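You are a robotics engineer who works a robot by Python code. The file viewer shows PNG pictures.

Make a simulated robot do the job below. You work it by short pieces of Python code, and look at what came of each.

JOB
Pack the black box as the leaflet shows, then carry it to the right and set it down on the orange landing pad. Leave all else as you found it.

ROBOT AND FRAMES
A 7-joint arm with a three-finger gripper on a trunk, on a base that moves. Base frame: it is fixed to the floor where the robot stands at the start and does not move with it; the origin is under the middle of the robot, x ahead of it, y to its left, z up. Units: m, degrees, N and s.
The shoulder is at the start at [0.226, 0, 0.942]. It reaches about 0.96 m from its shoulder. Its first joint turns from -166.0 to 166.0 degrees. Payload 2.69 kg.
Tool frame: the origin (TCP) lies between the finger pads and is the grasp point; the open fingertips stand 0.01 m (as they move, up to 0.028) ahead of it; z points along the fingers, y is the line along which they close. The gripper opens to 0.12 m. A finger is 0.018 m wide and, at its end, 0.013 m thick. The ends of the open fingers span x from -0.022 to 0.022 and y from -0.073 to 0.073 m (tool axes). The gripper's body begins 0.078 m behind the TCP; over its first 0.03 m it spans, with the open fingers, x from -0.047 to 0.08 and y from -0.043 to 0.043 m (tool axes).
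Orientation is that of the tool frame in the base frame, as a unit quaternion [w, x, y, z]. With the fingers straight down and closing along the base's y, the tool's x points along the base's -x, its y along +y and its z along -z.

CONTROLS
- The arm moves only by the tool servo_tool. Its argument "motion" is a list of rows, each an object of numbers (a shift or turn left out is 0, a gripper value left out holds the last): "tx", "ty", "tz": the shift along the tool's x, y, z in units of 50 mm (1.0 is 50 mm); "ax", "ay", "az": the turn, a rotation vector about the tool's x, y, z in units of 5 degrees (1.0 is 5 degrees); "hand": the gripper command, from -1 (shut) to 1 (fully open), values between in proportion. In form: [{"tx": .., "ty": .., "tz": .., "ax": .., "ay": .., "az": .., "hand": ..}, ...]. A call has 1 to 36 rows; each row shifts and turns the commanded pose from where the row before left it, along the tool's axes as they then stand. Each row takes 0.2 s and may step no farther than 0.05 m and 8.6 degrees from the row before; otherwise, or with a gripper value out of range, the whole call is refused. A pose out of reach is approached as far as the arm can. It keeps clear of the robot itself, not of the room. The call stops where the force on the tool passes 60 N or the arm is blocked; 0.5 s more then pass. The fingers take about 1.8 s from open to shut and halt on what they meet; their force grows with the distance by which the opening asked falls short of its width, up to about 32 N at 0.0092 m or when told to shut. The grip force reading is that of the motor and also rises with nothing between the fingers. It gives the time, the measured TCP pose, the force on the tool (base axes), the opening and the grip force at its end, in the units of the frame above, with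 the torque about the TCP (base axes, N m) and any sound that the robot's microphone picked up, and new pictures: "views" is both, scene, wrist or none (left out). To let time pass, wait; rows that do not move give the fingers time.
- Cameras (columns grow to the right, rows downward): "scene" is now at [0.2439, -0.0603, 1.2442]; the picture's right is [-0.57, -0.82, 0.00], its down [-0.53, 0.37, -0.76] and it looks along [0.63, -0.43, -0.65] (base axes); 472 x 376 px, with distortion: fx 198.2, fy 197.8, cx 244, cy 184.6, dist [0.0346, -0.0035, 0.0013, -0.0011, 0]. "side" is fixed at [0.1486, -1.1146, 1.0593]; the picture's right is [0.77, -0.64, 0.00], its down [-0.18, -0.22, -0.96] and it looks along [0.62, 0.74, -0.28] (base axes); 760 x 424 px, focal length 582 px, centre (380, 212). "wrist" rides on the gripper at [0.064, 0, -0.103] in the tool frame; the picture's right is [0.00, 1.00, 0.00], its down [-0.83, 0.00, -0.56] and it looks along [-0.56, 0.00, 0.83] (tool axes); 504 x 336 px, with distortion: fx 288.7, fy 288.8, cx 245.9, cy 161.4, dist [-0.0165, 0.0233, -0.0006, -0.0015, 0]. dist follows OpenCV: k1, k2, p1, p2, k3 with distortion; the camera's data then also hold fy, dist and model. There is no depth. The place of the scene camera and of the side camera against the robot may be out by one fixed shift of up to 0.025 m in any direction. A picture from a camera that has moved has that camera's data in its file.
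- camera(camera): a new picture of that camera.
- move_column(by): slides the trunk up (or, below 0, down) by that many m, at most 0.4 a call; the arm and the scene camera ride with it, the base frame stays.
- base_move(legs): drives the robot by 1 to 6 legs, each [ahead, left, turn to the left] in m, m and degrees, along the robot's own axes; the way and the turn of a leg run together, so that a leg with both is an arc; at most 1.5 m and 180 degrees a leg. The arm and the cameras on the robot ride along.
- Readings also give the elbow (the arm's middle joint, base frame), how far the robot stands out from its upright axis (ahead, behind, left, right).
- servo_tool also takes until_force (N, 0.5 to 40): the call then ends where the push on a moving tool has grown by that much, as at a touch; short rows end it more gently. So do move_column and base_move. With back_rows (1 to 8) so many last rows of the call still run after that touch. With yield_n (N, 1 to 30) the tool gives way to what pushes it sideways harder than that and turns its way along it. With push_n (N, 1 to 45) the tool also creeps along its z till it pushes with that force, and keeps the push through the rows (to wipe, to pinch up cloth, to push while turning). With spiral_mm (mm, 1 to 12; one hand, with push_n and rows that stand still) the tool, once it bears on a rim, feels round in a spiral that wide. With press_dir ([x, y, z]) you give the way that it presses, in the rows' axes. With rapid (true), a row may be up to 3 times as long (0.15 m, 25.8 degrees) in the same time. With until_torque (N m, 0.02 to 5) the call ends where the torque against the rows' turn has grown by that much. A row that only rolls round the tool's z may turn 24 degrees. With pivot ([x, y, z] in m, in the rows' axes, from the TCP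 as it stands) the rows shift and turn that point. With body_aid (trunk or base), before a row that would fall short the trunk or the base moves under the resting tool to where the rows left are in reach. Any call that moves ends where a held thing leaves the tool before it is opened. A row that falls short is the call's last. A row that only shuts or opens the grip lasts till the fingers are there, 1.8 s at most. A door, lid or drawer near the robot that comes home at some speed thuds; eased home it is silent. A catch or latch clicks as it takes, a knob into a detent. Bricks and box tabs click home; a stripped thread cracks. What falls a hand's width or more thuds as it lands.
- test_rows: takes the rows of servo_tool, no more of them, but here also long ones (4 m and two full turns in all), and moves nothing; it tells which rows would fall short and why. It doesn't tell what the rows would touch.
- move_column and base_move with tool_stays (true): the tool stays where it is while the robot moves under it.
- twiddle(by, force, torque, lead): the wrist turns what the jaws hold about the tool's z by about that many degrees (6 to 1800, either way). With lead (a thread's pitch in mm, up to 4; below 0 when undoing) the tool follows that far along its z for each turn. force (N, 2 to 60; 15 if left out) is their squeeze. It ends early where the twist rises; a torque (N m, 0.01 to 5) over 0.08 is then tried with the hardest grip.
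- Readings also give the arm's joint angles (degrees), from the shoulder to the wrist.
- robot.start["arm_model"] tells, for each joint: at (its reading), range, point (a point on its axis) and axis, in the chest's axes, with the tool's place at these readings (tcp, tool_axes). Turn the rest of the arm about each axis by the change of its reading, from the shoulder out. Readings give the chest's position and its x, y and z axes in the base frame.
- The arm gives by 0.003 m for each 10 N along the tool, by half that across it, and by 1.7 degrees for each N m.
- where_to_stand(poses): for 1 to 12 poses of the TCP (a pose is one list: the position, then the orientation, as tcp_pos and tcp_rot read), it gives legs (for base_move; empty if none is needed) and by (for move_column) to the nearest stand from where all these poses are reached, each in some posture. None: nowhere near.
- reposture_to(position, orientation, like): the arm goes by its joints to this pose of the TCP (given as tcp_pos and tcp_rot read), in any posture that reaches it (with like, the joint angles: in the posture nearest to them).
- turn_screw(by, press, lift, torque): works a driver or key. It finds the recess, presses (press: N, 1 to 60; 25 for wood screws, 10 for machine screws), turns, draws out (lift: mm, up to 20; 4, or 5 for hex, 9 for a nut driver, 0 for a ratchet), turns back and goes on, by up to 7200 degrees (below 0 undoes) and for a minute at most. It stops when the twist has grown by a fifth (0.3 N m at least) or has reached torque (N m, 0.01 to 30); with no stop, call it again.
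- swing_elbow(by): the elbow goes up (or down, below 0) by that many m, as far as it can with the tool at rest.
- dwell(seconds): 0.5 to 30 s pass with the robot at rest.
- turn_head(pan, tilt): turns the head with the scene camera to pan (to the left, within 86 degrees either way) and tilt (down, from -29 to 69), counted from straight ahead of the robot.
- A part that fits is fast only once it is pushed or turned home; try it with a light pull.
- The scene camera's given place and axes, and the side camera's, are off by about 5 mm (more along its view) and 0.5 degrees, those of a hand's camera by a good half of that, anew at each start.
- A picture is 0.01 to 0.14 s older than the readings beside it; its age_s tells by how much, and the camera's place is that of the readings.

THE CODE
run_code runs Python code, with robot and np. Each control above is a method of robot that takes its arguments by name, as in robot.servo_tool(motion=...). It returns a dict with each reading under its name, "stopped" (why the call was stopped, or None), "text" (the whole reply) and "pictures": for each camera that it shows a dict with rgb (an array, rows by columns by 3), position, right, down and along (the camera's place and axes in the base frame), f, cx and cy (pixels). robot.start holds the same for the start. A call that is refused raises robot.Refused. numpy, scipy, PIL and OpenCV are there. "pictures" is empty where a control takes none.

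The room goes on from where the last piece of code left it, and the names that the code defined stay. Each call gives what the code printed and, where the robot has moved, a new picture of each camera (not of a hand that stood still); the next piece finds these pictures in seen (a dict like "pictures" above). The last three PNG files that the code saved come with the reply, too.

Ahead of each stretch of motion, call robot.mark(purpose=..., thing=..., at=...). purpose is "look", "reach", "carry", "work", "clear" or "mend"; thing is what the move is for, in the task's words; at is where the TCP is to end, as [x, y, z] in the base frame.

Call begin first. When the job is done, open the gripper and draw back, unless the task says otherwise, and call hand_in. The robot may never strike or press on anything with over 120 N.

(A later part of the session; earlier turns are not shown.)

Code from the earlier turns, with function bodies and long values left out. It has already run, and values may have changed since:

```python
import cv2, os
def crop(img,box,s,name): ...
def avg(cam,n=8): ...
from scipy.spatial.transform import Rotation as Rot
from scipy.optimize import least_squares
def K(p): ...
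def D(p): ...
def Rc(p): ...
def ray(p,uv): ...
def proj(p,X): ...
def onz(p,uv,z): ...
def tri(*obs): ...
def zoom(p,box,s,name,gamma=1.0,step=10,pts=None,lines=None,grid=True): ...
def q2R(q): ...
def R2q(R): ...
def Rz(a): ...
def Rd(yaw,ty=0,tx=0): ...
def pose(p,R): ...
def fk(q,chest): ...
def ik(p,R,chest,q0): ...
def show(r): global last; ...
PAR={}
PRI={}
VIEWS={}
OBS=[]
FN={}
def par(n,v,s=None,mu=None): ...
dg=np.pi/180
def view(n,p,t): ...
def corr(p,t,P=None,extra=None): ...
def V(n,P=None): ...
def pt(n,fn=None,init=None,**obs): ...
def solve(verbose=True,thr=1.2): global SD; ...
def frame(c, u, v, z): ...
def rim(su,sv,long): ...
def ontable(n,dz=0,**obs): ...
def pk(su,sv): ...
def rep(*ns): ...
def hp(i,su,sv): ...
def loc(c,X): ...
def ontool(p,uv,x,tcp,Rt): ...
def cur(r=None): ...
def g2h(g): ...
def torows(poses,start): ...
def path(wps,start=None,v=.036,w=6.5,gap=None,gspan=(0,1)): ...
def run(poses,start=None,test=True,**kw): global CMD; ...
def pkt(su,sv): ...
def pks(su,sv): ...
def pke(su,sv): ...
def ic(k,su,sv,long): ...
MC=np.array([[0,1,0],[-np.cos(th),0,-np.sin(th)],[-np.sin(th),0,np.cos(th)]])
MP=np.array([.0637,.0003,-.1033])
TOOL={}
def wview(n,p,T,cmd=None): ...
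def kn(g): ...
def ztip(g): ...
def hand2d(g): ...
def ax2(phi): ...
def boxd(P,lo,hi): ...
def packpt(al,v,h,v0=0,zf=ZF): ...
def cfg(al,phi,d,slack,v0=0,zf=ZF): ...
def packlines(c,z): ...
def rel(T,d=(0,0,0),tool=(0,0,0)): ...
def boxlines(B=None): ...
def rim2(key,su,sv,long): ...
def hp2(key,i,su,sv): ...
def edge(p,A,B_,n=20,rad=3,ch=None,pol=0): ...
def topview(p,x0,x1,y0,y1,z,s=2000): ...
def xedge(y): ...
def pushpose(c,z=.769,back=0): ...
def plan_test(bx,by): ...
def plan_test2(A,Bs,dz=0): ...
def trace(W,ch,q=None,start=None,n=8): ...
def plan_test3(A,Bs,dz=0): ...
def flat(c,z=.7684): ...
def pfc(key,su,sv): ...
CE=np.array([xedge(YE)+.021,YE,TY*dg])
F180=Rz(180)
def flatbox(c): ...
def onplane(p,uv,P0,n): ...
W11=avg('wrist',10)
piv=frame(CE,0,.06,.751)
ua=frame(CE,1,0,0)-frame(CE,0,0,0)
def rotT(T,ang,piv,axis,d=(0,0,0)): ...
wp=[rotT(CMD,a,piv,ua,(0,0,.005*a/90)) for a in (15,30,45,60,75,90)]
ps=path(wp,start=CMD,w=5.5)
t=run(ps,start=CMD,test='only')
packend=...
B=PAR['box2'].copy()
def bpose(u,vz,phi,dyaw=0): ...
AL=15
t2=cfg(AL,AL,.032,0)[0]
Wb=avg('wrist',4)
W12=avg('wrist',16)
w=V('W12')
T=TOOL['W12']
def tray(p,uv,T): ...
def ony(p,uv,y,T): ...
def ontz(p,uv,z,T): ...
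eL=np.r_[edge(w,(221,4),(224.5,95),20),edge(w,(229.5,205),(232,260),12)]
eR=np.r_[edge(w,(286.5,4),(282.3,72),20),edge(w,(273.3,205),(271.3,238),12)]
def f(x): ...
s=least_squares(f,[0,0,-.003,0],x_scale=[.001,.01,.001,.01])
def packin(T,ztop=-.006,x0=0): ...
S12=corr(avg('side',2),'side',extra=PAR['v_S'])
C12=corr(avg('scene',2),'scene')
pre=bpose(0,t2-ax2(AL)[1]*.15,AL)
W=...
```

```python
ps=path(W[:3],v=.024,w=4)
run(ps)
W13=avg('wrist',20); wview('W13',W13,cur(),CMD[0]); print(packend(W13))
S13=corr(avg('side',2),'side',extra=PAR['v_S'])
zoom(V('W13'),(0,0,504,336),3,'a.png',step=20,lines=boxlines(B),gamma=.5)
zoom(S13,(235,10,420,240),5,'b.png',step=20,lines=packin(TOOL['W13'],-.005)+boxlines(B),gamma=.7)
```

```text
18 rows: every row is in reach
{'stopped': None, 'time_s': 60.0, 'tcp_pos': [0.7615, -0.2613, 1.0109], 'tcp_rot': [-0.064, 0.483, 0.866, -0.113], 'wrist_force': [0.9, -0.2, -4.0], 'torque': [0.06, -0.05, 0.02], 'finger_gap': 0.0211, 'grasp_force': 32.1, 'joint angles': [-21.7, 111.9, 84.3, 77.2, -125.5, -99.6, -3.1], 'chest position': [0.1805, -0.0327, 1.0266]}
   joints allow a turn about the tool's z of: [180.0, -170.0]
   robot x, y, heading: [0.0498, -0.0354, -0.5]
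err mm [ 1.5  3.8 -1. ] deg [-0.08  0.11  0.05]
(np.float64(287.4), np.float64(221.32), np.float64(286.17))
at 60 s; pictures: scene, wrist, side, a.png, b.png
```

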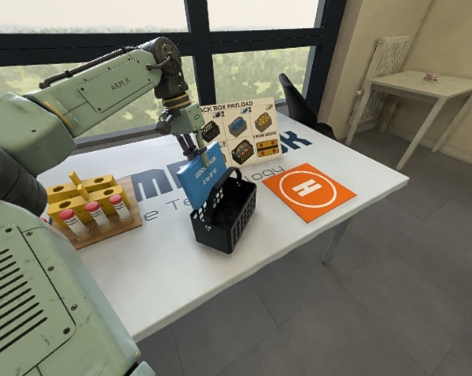

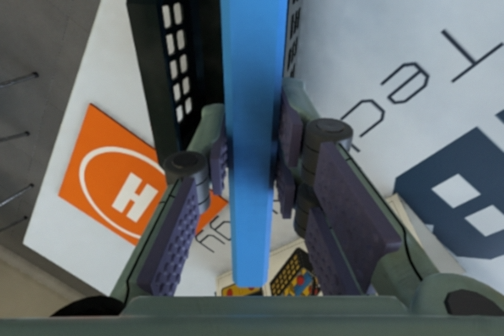

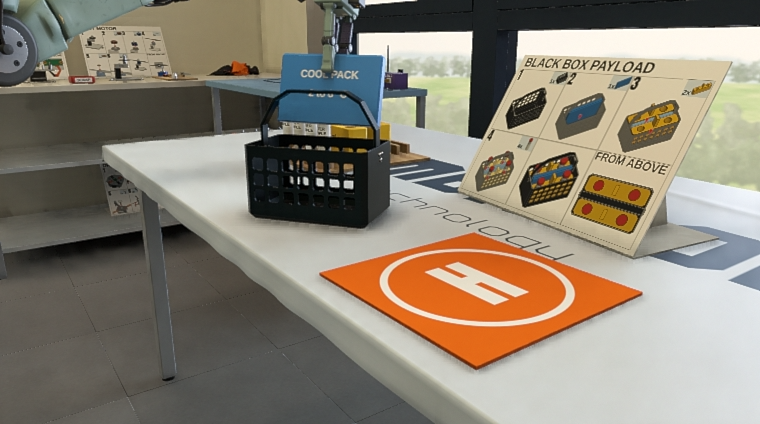

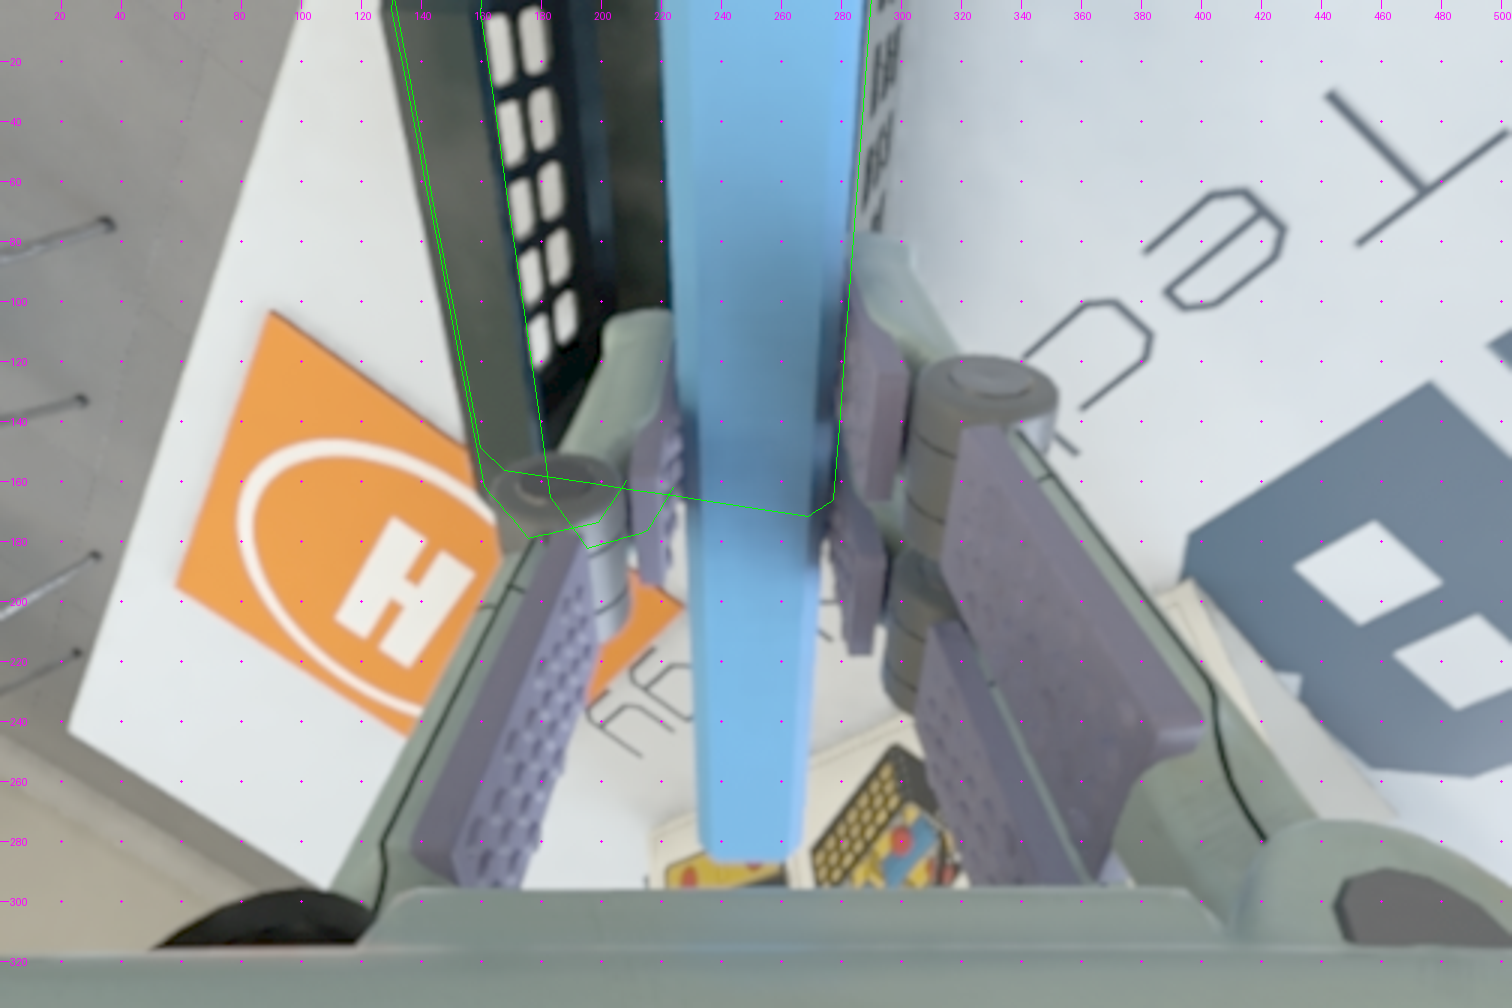

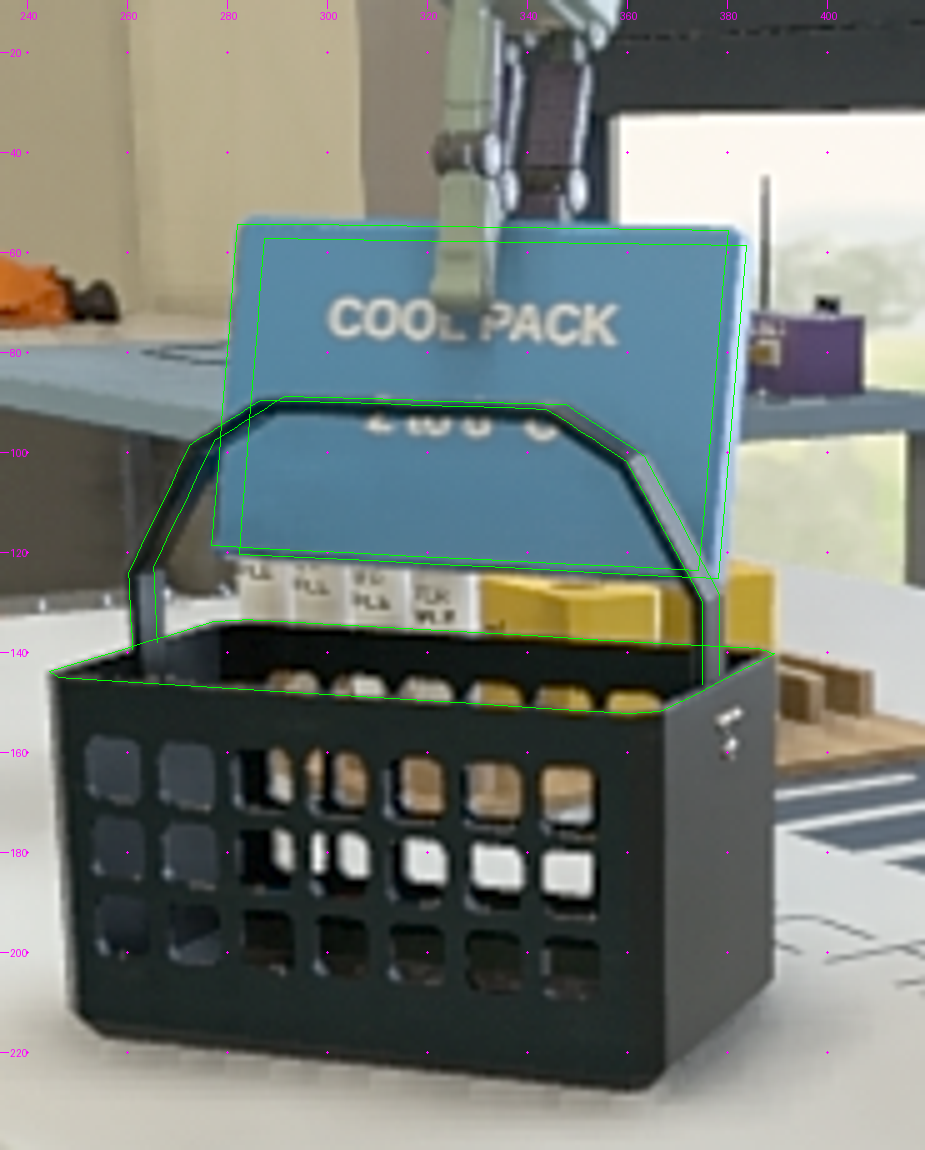

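```python
LIN=[]
def line(a,b,v,pts,s=.7):
    LIN[:]=[l for l in LIN if not(l[0]==a and l[1]==b and l[2]==v)]
    p=VIEWS[v][0]; n=cv2.undistortPoints(np.array(pts,float)[:,None],K(p),D(p))[:,0]
    LIN.append((a,b,v,np.c_[n,np.ones(len(n))],s*np.sqrt(len(n)/2)))
def solve(verbose=True,thr=1.5,only=None):
    names=[n for n in PAR if only is None or n in only]; sz=np.cumsum([0]+[len(PAR[n]) for n in names])
    def un(x):
        P=dict(PAR); P.update({n:x[sz[i]:sz[i+1]] for i,n in enumerate(names)}); return P
    byv={}
    for o in OBS: byv.setdefault(o[1],[]).append(o)
    need=set(o[0] for o in OBS)|set(l[0] for l in LIN)|set(l[1] for l in LIN); vs=set(byv)|set(l[2] for l in LIN)
    def f(x,rep=False):
        P=un(x); X={n:FN[n](P) for n in need}; out=[]; VV={v:V(v,P) for v in vs}
        for v,os_ in byv.items():
            e=proj(VV[v],[X[o[0]] for o in os_])-np.array([o[2] for o in os_])
            out.append((e/np.array([o[3] for o in os_])[:,None]).ravel())
            if rep and (verbose is True or v in verbose): print(v,'rms',np.sqrt((e**2).mean()).round(2),[(o[0],ee.round(1).tolist()) for o,ee in zip(os_,e) if np.abs(ee).max()>thr])
        for a,b,v,n,s in LIN:
            p=VV[v]; R=np.array([p['right'],p['down'],p['along']]); l=np.cross(R@(X[a]-p['position']),R@(X[b]-p['position'])); e=n@l/np.linalg.norm(l[:2])*p['f']
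            out.append(e/s)
            if rep and (verbose is True or v in verbose): print(' line',v,a,b,e.mean().round(2),e.std().round(2))
        for n,(m,s) in PRI.items():
            if n in names: out.append((P[n]-m)/s)
        return np.concatenate(out)
    s=least_squares(f,np.concatenate([PAR[n] for n in names]),loss='soft_l1',f_scale=2,x_scale='jac',max_nfev=20)
    P=un(s.x)
    for n in names: PAR[n]=P[n].copy()
    sd=np.sqrt(np.diag(np.linalg.pinv(s.jac.T@s.jac)))
    SD.update({n:sd[sz[i]:sz[i+1]] for i,n in enumerate(names)})
    if verbose: f(s.x,True)
def toolof(n):
    T=TOOL[n]; return (T[0]+T[1]@MC.T@PAR['v_'+n][:3],T[1])
wview('W13',W13,cur()); par('v_W13',[0]*6,[.0008]*3+[.05*dg]*3); w=V('W13')
zoom(W13,(110,0,310,170),7,'a.png',gamma=.45)
zoom(W13,(360,15,504,115),8,'b.png')
zoom(W13,(45,90,240,215),7,'c.png')
print(cur()[0],np.array(W13['position'])-cur()[1]@MP,CMD[0])
```

```text
[ 0.7615 -0.2613  1.0109] [ 0.7605 -0.2605  1.0112] [ 0.76   -0.2651  1.0119]
at 60 s; pictures: a.png, b.png, c.png
```

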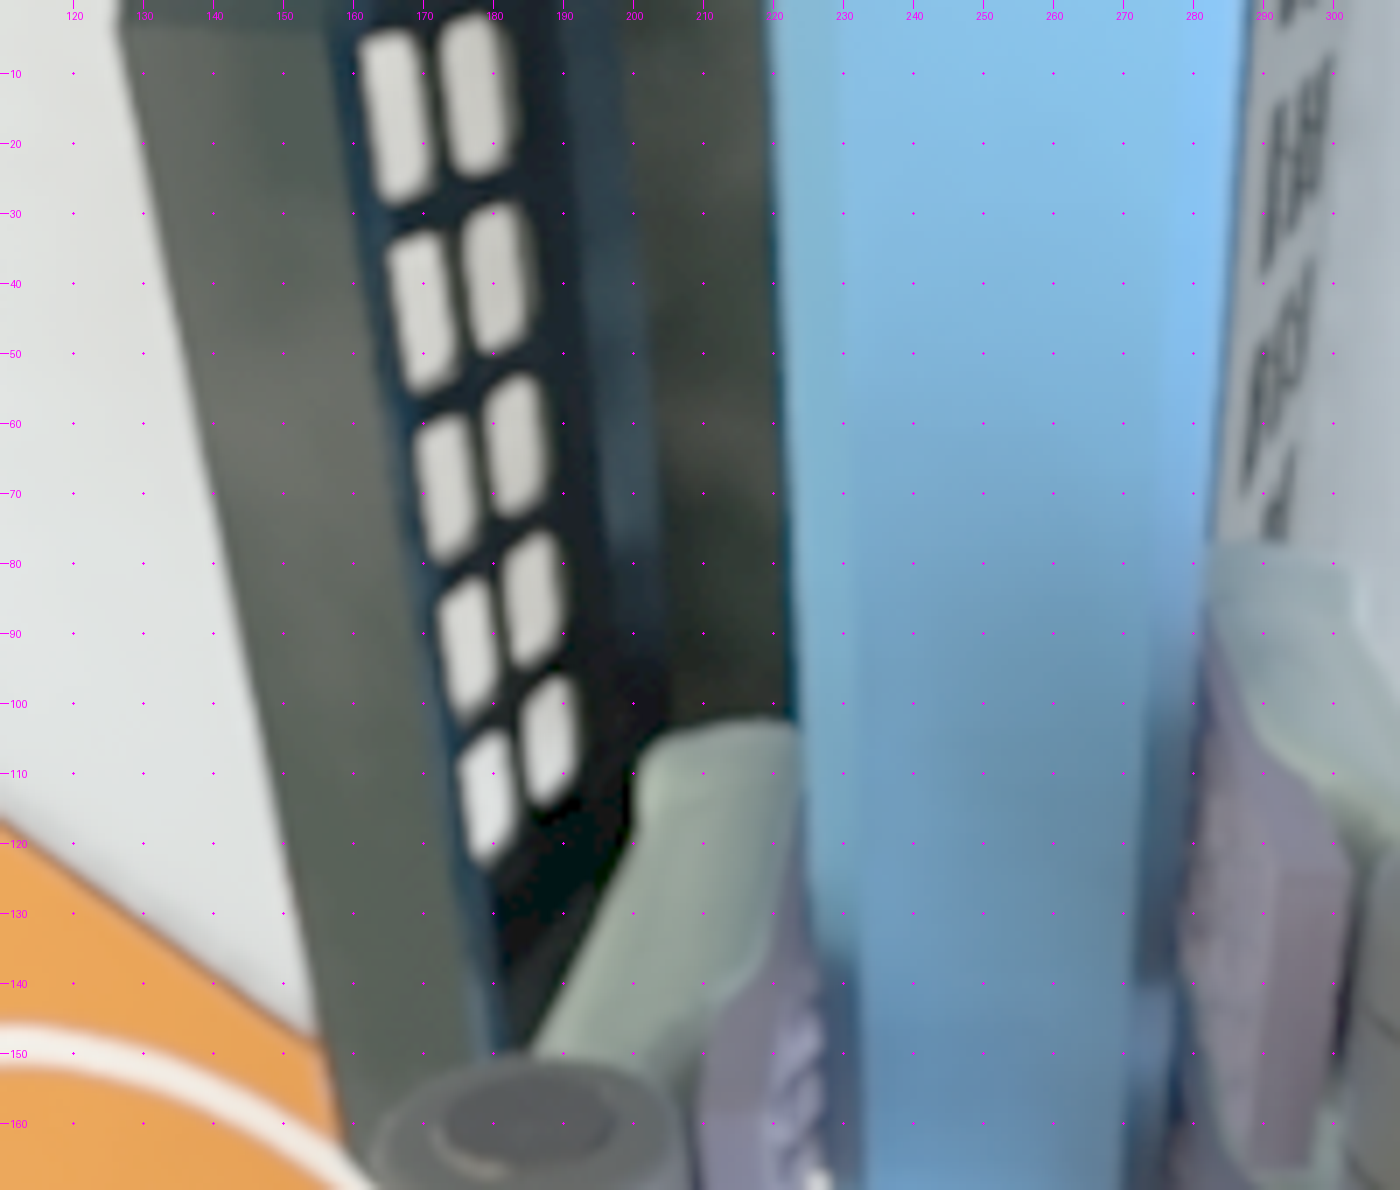

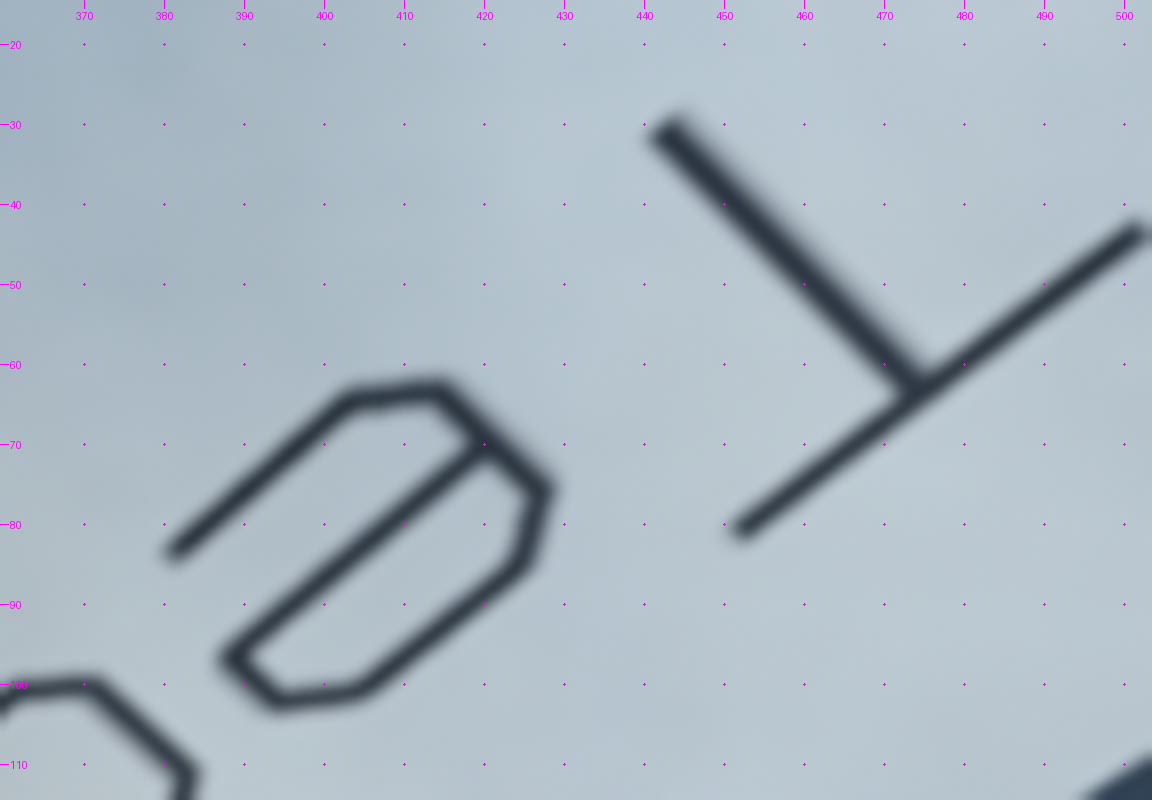

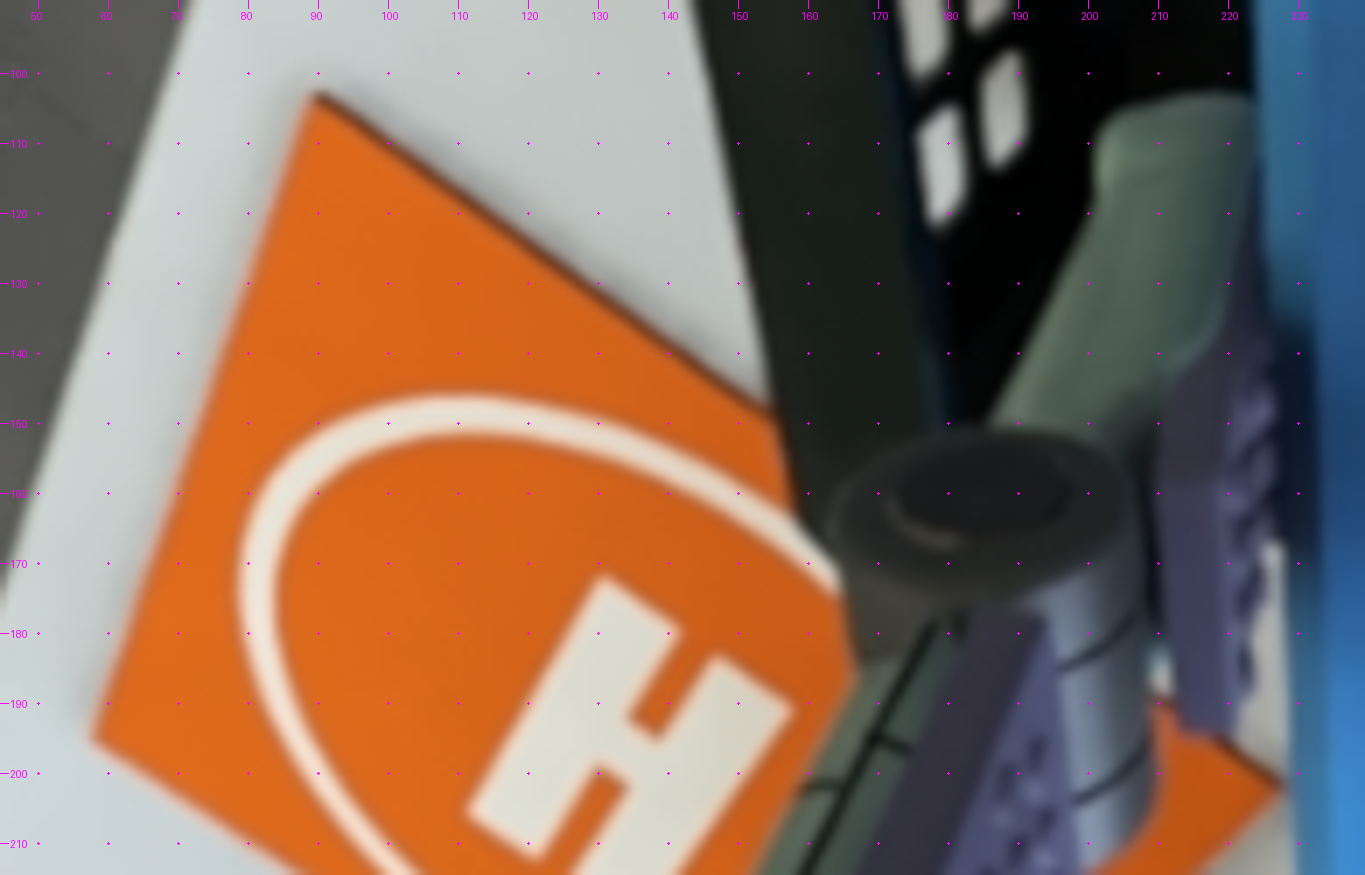

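```python
pt('Tb',W13=(442,30));pt('Tj',W13=(474.7,63.6));pt('Tr',W13=(451.3,81.4));pt('Tl',W13=(502.7,42.8,.8))
pt('padNL',W13=(89.2,103));pt('padNR',W13=(57.3,195.7));pt('padFL',W13=(228,202.7))
FN['2h0Lf']=hp2('box2',0,1,1);FN['2h0Rf']=hp2('box2',0,-1,1)
line('2h0Ln','2h0Rn','W13',edge(w,(127.3,10),(154,143),20),.4)
line('2h0Lf','2h0Rf','W13',[(156.3,8),(159.3,30),(163.7,60),(168.3,90),(172.7,120),(176.5,146)],.6)
pt('2h0Ln',W13=(126.2,4,1))
line('2NRe','2FRe','W13',[(226,167),(227,167.2)],1)
solve(['W13','C6','W6','S']); rep('cam_wrist','v_W13','zt','box2','bdim','hd')
B=PAR['box2'].copy(); T=toolof('W13'); print(loc(B,T[0]),loc(B,T[0]+T[1][:,2]*.15),t2, Rot.from_matrix(T[1].T@bpose(0,t2,AL)[1]).as_rotvec(degrees=True))
```

```text
S rms 0.38 []
W6 rms 0.48 []
C6 rms 0.45 []
W13 rms 0.2 []
 line W13 2h0Ln 2h0Rn 0.05 0.12
 line W13 2h0Lf 2h0Rf 0.11 0.24
 line W13 2NRe 2FRe 0.3 0.02
cam_wrist [-0.0037  0.0009 -0.0022  0.0008 -0.0058 -0.0004] +- [0.0003 0.0006 0.0009 0.0012 0.0011 0.0012]
v_W13 [ 0.0006 -0.      0.001  -0.0002  0.0002 -0.0006] +- [0.0005 0.0005 0.0006 0.0008 0.0008 0.0008]
zt [0.75] +- [0.0011]
box2 [ 0.7014 -0.3018  0.5537] +- [0.0006 0.0005 0.0034]
bdim [0.108  0.0656 0.0084 0.8748] +- [0.0003 0.0002 0.0002 0.001 ]
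hd [0.0087 0.0512 0.9614 0.0783 0.9455 0.1042 0.9014] +- [0.0002 0.0004 0.001  0.0005 0.001  0.0005 0.001 ]
[0.003  0.0725 1.0101] [0.0032 0.0339 0.8651] [0.03  0.867] [ 0.0775 -0.1039 -0.0137]
at 60 s; pictures: none, as the robot has not moved
```

```python
ZF=.753; t2=cfg(AL,AL,.032,0,zf=ZF)[0]
def along(s,dv=0): return bpose(.001,t2-ax2(AL)[1]*s+[dv,0],AL)
ps=path([along(.132),along(.03)],start=T,v=.014)
run(ps,start=T)
W14=avg('wrist',20); wview('W14',W14,cur(),CMD[0]); print(packend(W14))
S14=corr(avg('side',2),'side',extra=PAR['v_S'])
zoom(V('W14'),(0,0,504,336),3,'a.png',step=20,lines=boxlines(B),gamma=.5)
zoom(S14,(235,10,420,240),5,'b.png',step=20,lines=packin(TOOL['W14'],-.005)+boxlines(B),gamma=.7)
```

```text
11 rows: every row is in reach
{'stopped': None, 'time_s': 62.5, 'tcp_pos': [0.7323, -0.2842, 0.8961], 'tcp_rot': [-0.063, 0.483, 0.866, -0.116], 'wrist_force': [0.1, -0.5, -4.8], 'torque': [0.02, -0.04, 0.0], 'finger_gap': 0.0211, 'grasp_force': 31.8, 'joint angles': [-23.0, 104.3, 90.2, 90.0, -119.3, -87.3, -8.8], 'chest position': [0.1806, -0.0327, 1.0265]}
   joints allow a turn about the tool's z of: [180.0, -170.0]
   robot x, y, heading: [0.0498, -0.0354, -0.5]
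err mm [-0.8 -3.2  1.1] deg [ 0.16 -0.16  0.05]
(np.float64(295.0), np.float64(221.48), np.float64(286.69))
at 63 s; pictures: scene, wrist, side, a.png, b.png
```

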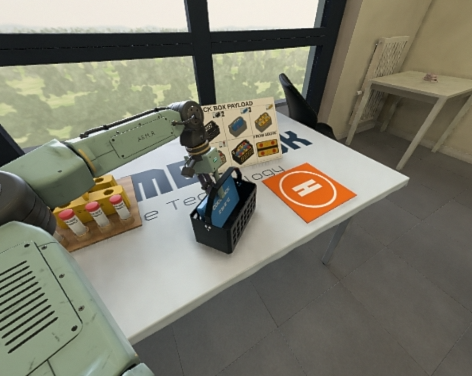

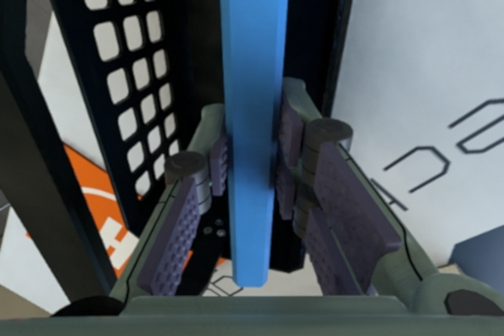

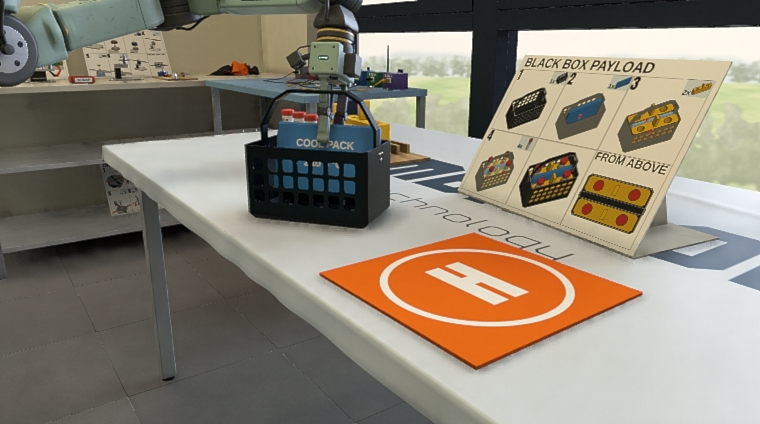

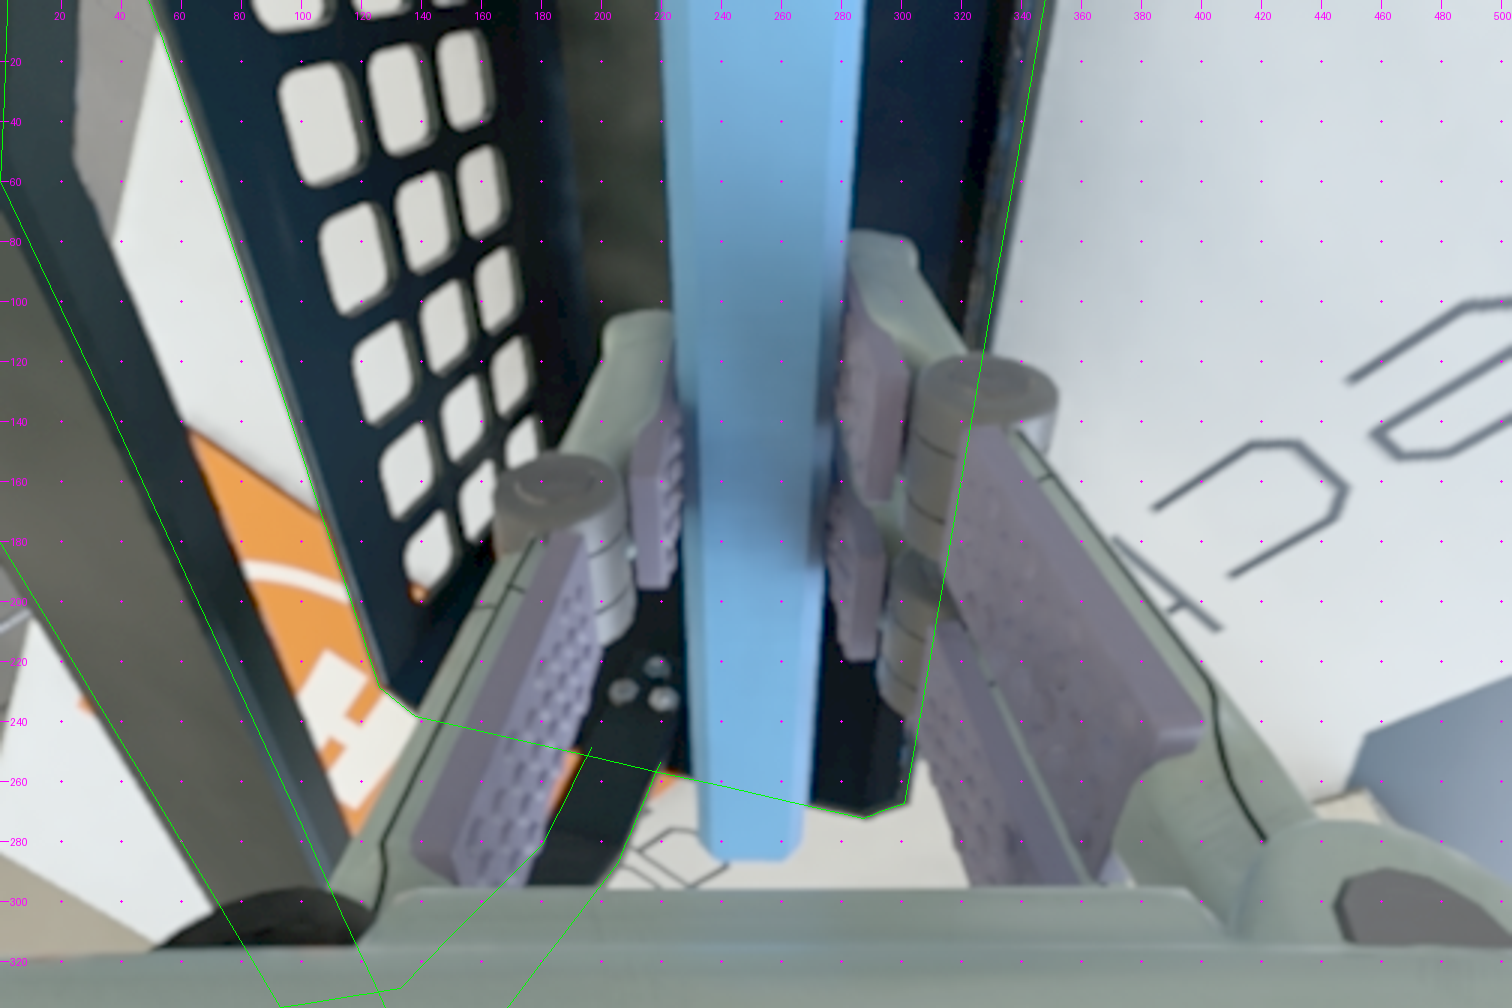

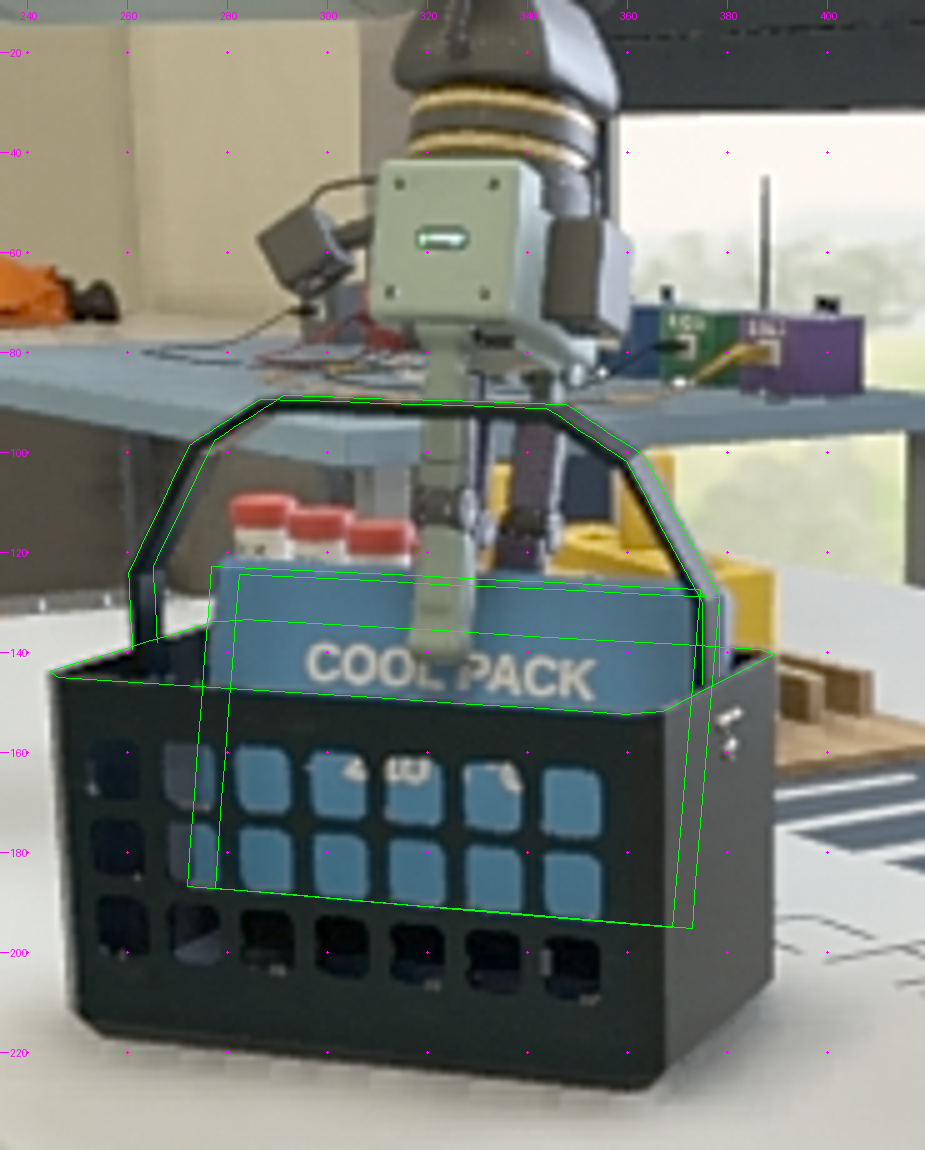

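```python
wview('W14',W14,cur()); par('v_W14',[0]*6,[.0008]*3+[.05*dg]*3); w=V('W14')
line('2NLl','2NRl','W14',np.r_[edge(w,(53,12),(95,138),14),edge(w,(110,182),(123,220),5)],.4)
line('2FLl','2FRl','W14',edge(w,(351,6),(331,112),14),.4)
line('2NRe','2FRe','W14',edge(w,(272,268.5),(285,271.7),5),.5)
pt('2FRe',W14=(288,272.7)); pt('2FRl',W14=(303,267.7,.7)); pt('2NRl',W14=(126,229,1))
line('2h0Ln','2h0Rn','W14',edge(w,(14,210),(66,295),10),.5)
par('hth',[.005],[.002])
FN['2u0L']=lambda P:frame(P['box2'],.05,P['hd'][0],P['hd'][2]-P['hth'][0]); FN['2u0R']=lambda P:frame(P['box2'],-.05,P['hd'][0],P['hd'][2]-P['hth'][0])
line('2u0L','2u0R','W14',edge(w,(39,88),(113,268),14),.5)
solve(['W13','W14']); rep('cam_wrist','v_W14','zt','box2','bdim','hd','hth')
B=PAR['box2'].copy(); T=toolof('W14'); print(loc(B,T[0]),loc(B,T[0]+T[1][:,2]*.03),t2, Rot.from_matrix(T[1].T@bpose(0,t2,AL)[1]).as_rotvec(degrees=True))
w=V('W14')
zoom(w,(290,0,370,120),8,'a.png',gamma=.4); zoom(w,(40,0,140,130),8,'b.png',gamma=.4)
print('rivets',[loc(B,onplane(w,uv,frame(B,-.0965,0,0),frame(B,1,0,0)-frame(B,0,0,0))) for uv in [(207.3,230),(220.8,232.5),(218.5,221.7)]])
```

```text
W13 rms 0.2 []
W14 rms 0.36 []
 line W13 2h0Ln 2h0Rn 0.0 0.15
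 line W13 2h0Lf 2h0Rf 0.13 0.17
 line W13 2NRe 2FRe 0.3 0.02
 line W14 2NLl 2NRl 0.07 0.07
 line W14 2FLl 2FRl -0.07 0.18
 line W14 2NRe 2FRe -0.04 0.12
 line W14 2h0Ln 2h0Rn 0.04 0.12
 line W14 2u0L 2u0R -0.02 0.63
cam_wrist [-0.0037  0.0008 -0.0019  0.001  -0.0059 -0.0006] +- [0.0003 0.0005 0.0008 0.0012 0.0011 0.0011]
v_W14 [ 0.0002 -0.0004  0.0011  0.     -0.0002  0.0001] +- [0.0005 0.0005 0.0006 0.0008 0.0009 0.0008]
zt [0.75] +- [0.001]
box2 [ 0.7015 -0.3016  0.5517] +- [0.0005 0.0005 0.0021]
bdim [0.1079 0.0656 0.0085 0.8748] +- [0.0003 0.0002 0.0002 0.0009]
hd [0.0087 0.0512 0.9617 0.0783 0.9456 0.1042 0.9015] +- [0.0002 0.0004 0.0009 0.0005 0.001  0.0005 0.001 ]
hth [0.0051] +- [0.0003]
[-0.0013  0.035   0.895 ] [-0.0014  0.0271  0.866 ] [0.03  0.866] [-0.1646  0.1919  0.0653]
rivets [array([-0.0965, -0.0051,  0.8627]), array([-0.0965,  0.0052,  0.8624]), array([-0.0965,  0.0001,  0.8527])]
at 63 s; pictures: a.png, b.png
```

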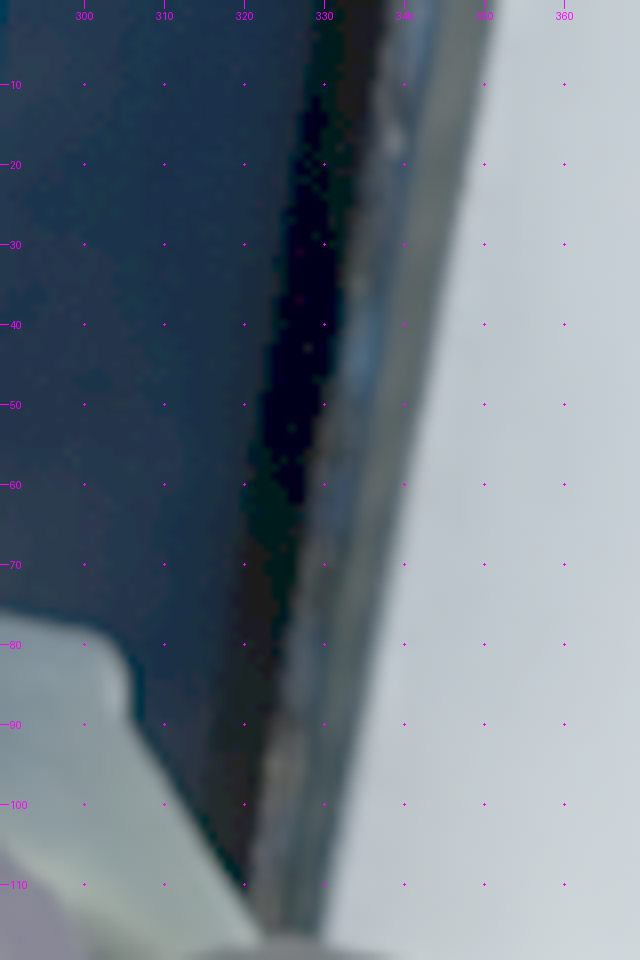

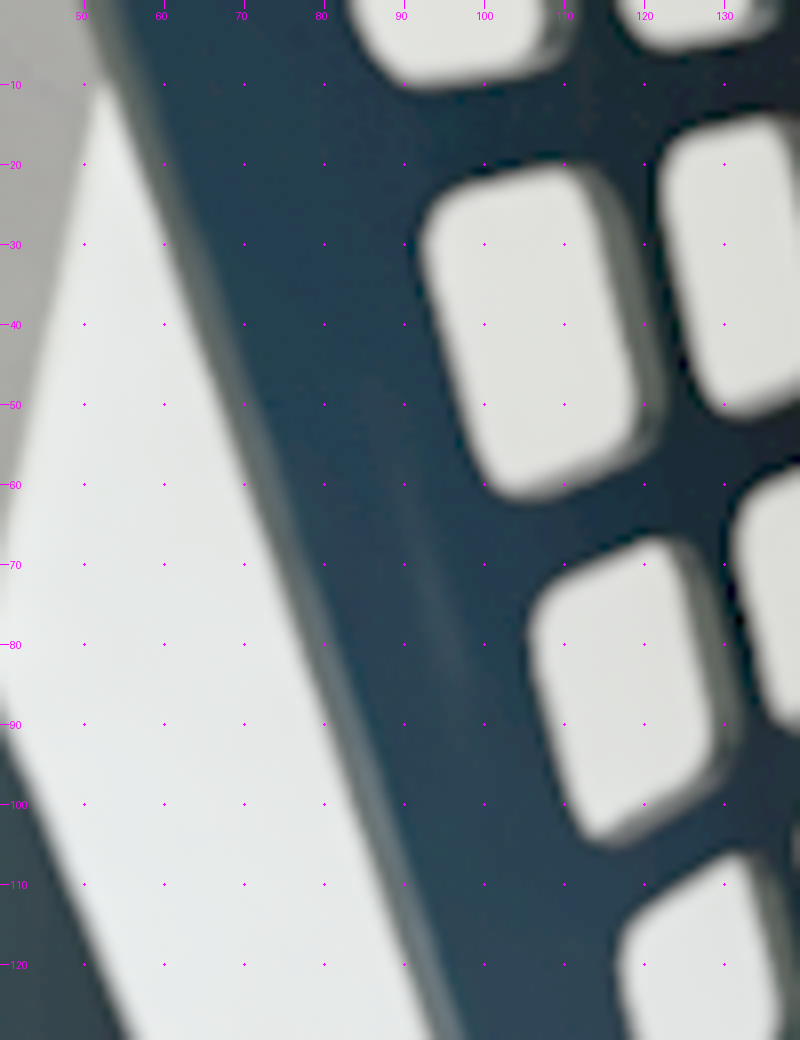

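```python
def autoline(vn,a,b,segs,rad=6,s=.4,n=14,**kw):
    """edge points near the model's line a-b; segs are picture row ranges"""
    w=V(vn); Q=proj(w,np.linspace(FN[a](PAR),FN[b](PAR),400)); Z=(np.linspace(FN[a](PAR),FN[b](PAR),400)-w['position'])@w['along']; pts=[]
    for lo,hi in segs:
        m=(Q[:,1]>lo)&(Q[:,1]<hi)&(Z>.03)&(Q[:,0]>rad)&(Q[:,0]<503-rad)
        if m.sum()>2: pts.append(edge(w,Q[m][0],Q[m][-1],n,rad,**kw))
    pts=np.concatenate(pts); line(a,b,vn,pts,s); return pts
def along(s,dv=0,u=.0015): return bpose(u,t2-ax2(AL)[1]*s+[dv,0],AL)
ps=path([along(.02,-.0003),along(.006,-.0003)],start=T,v=.008)
run(ps,start=T,test=False,until_force=3)
W15=avg('wrist',16); wview('W15',W15,cur()); par('v_W15',[0]*6,[.0008]*3+[.05*dg]*3)
autoline('W15','2NLl','2NRl',[(20,130)]); autoline('W15','2FLl','2FRl',[(5,70)])
solve(['W15'],only=['v_W15']); T=toolof('W15'); print(loc(B,T[0]),loc(B,T[0]+T[1][:,2]*.006),t2, Rot.from_matrix(T[1].T@bpose(0,t2,AL)[1]).as_rotvec(degrees=True))
zoom(V('W15'),(0,0,504,336),3,'a.png',step=20,lines=boxlines(B),gamma=.5)
```

```text
{'stopped': None, 'time_s': 64.2, 'tcp_pos': [0.7264, -0.2838, 0.8715], 'tcp_rot': [-0.063, 0.483, 0.866, -0.112], 'wrist_force': [-0.7, -0.7, -3.0], 'torque': [0.07, -0.02, 0.01], 'finger_gap': 0.0211, 'grasp_force': 31.8, 'joint angles': [-23.4, 103.4, 92.2, 92.4, -117.9, -84.8, -9.6], 'chest position': [0.1806, -0.0326, 1.0263]}
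   joints allow a turn about the tool's z of: [180.0, -170.0]
   robot x, y, heading: [0.0498, -0.0354, -0.5]
err mm [-0.9  0.1 -0.3] deg [-0.23  0.03 -0.09]
 line W15 2NLl 2NRl 0.06 0.11
 line W15 2FLl 2FRl -0.02 0.11
[0.0021 0.0304 0.8709] [0.0021 0.0289 0.8651] [0.03  0.866] [ 0.2321 -0.0297  0.0945]
at 64 s; pictures: scene, wrist, side, a.png
```

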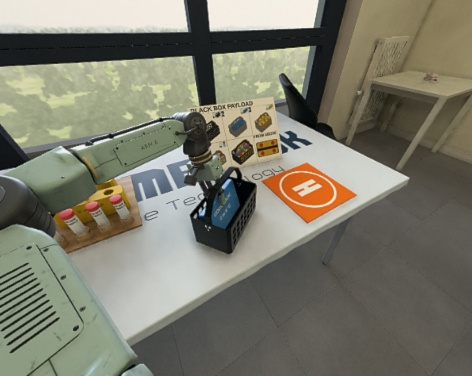

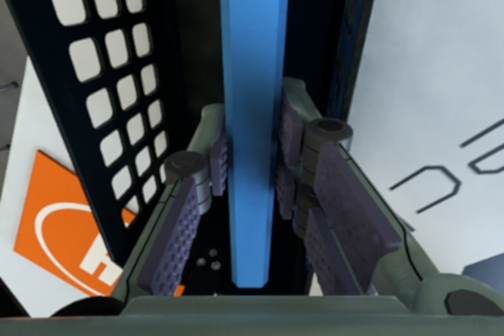

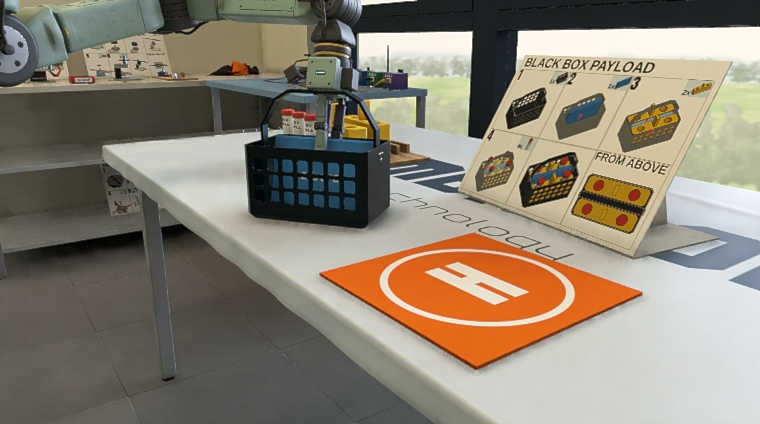

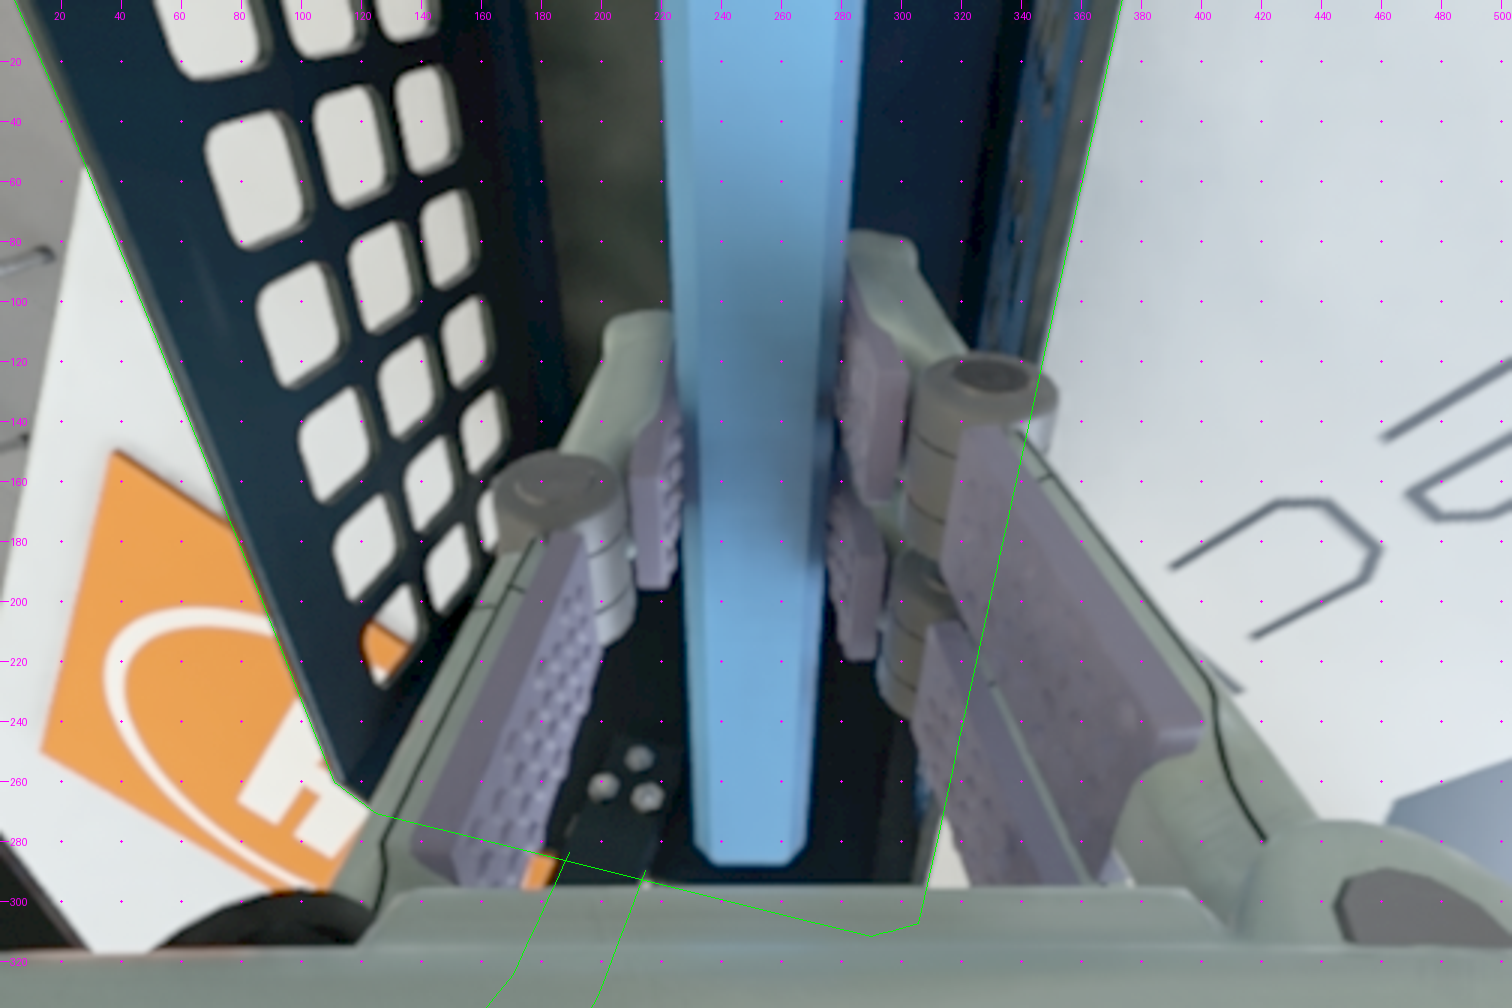

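```python
ps=[rel(CMD,tool=(0,0,.0015*i))+(None,) for i in range(1,8)]
run(ps,start=CMD,test=False,until_force=3.5)
W16=avg('wrist',16); wview('W16',W16,cur()); par('v_W16',[0]*6,[.0008]*3+[.05*dg]*3)
autoline('W16','2NLl','2NRl',[(70,150)]); autoline('W16','2FLl','2FRl',[(5,70)])
solve(['W16'],only=['v_W16']); T=toolof('W16'); print(loc(B,T[0]),t2, Rot.from_matrix(T[1].T@bpose(0,t2,AL)[1]).as_rotvec(degrees=True), 'pivot',loc(B,T[0]+T[1]@[0,.0072,.115]))
zoom(V('W16'),(0,0,504,336),3,'a.png',step=20,lines=boxlines(B),gamma=.5)
```

```text
{'stopped': "stopped in row 7: the force on the tool changed by as much as was asked; the commanded pose now lies on the row's line, as far along as the tool got", 'time_s': 66.3, 'tcp_pos': [0.7276, -0.2862, 0.8668], 'tcp_rot': [-0.061, 0.484, 0.865, -0.116], 'wrist_force': [0.1, 1.0, -2.6], 'torque': [-0.02, -0.02, -0.05], 'finger_gap': 0.0211, 'grasp_force': 32.2, 'joint angles': [-23.5, 102.6, 92.3, 92.8, -117.2, -84.1, -9.7], 'chest position': [0.1804, -0.0326, 1.0263]}
   joints allow a turn about the tool's z of: [180.0, -170.0]
   robot x, y, heading: [0.0498, -0.0354, -0.5]
   stopped in row 7: the force on the tool changed by as much as was asked; the commanded pose now lies on the row's line, as far along as the tool got
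err mm [ 2.6 -0.9  5.1] deg [ 0.06 -0.37  0.12]
 line W16 2NLl 2NRl 0.08 0.11
 line W16 2FLl 2FRl -0.04 0.12
[-0.0001  0.0288  0.8647] [0.03  0.866] [-0.0596  0.3701 -0.1154] pivot [-0.0008  0.0058  0.7518]
at 66 s; pictures: scene, wrist, side, a.png
```

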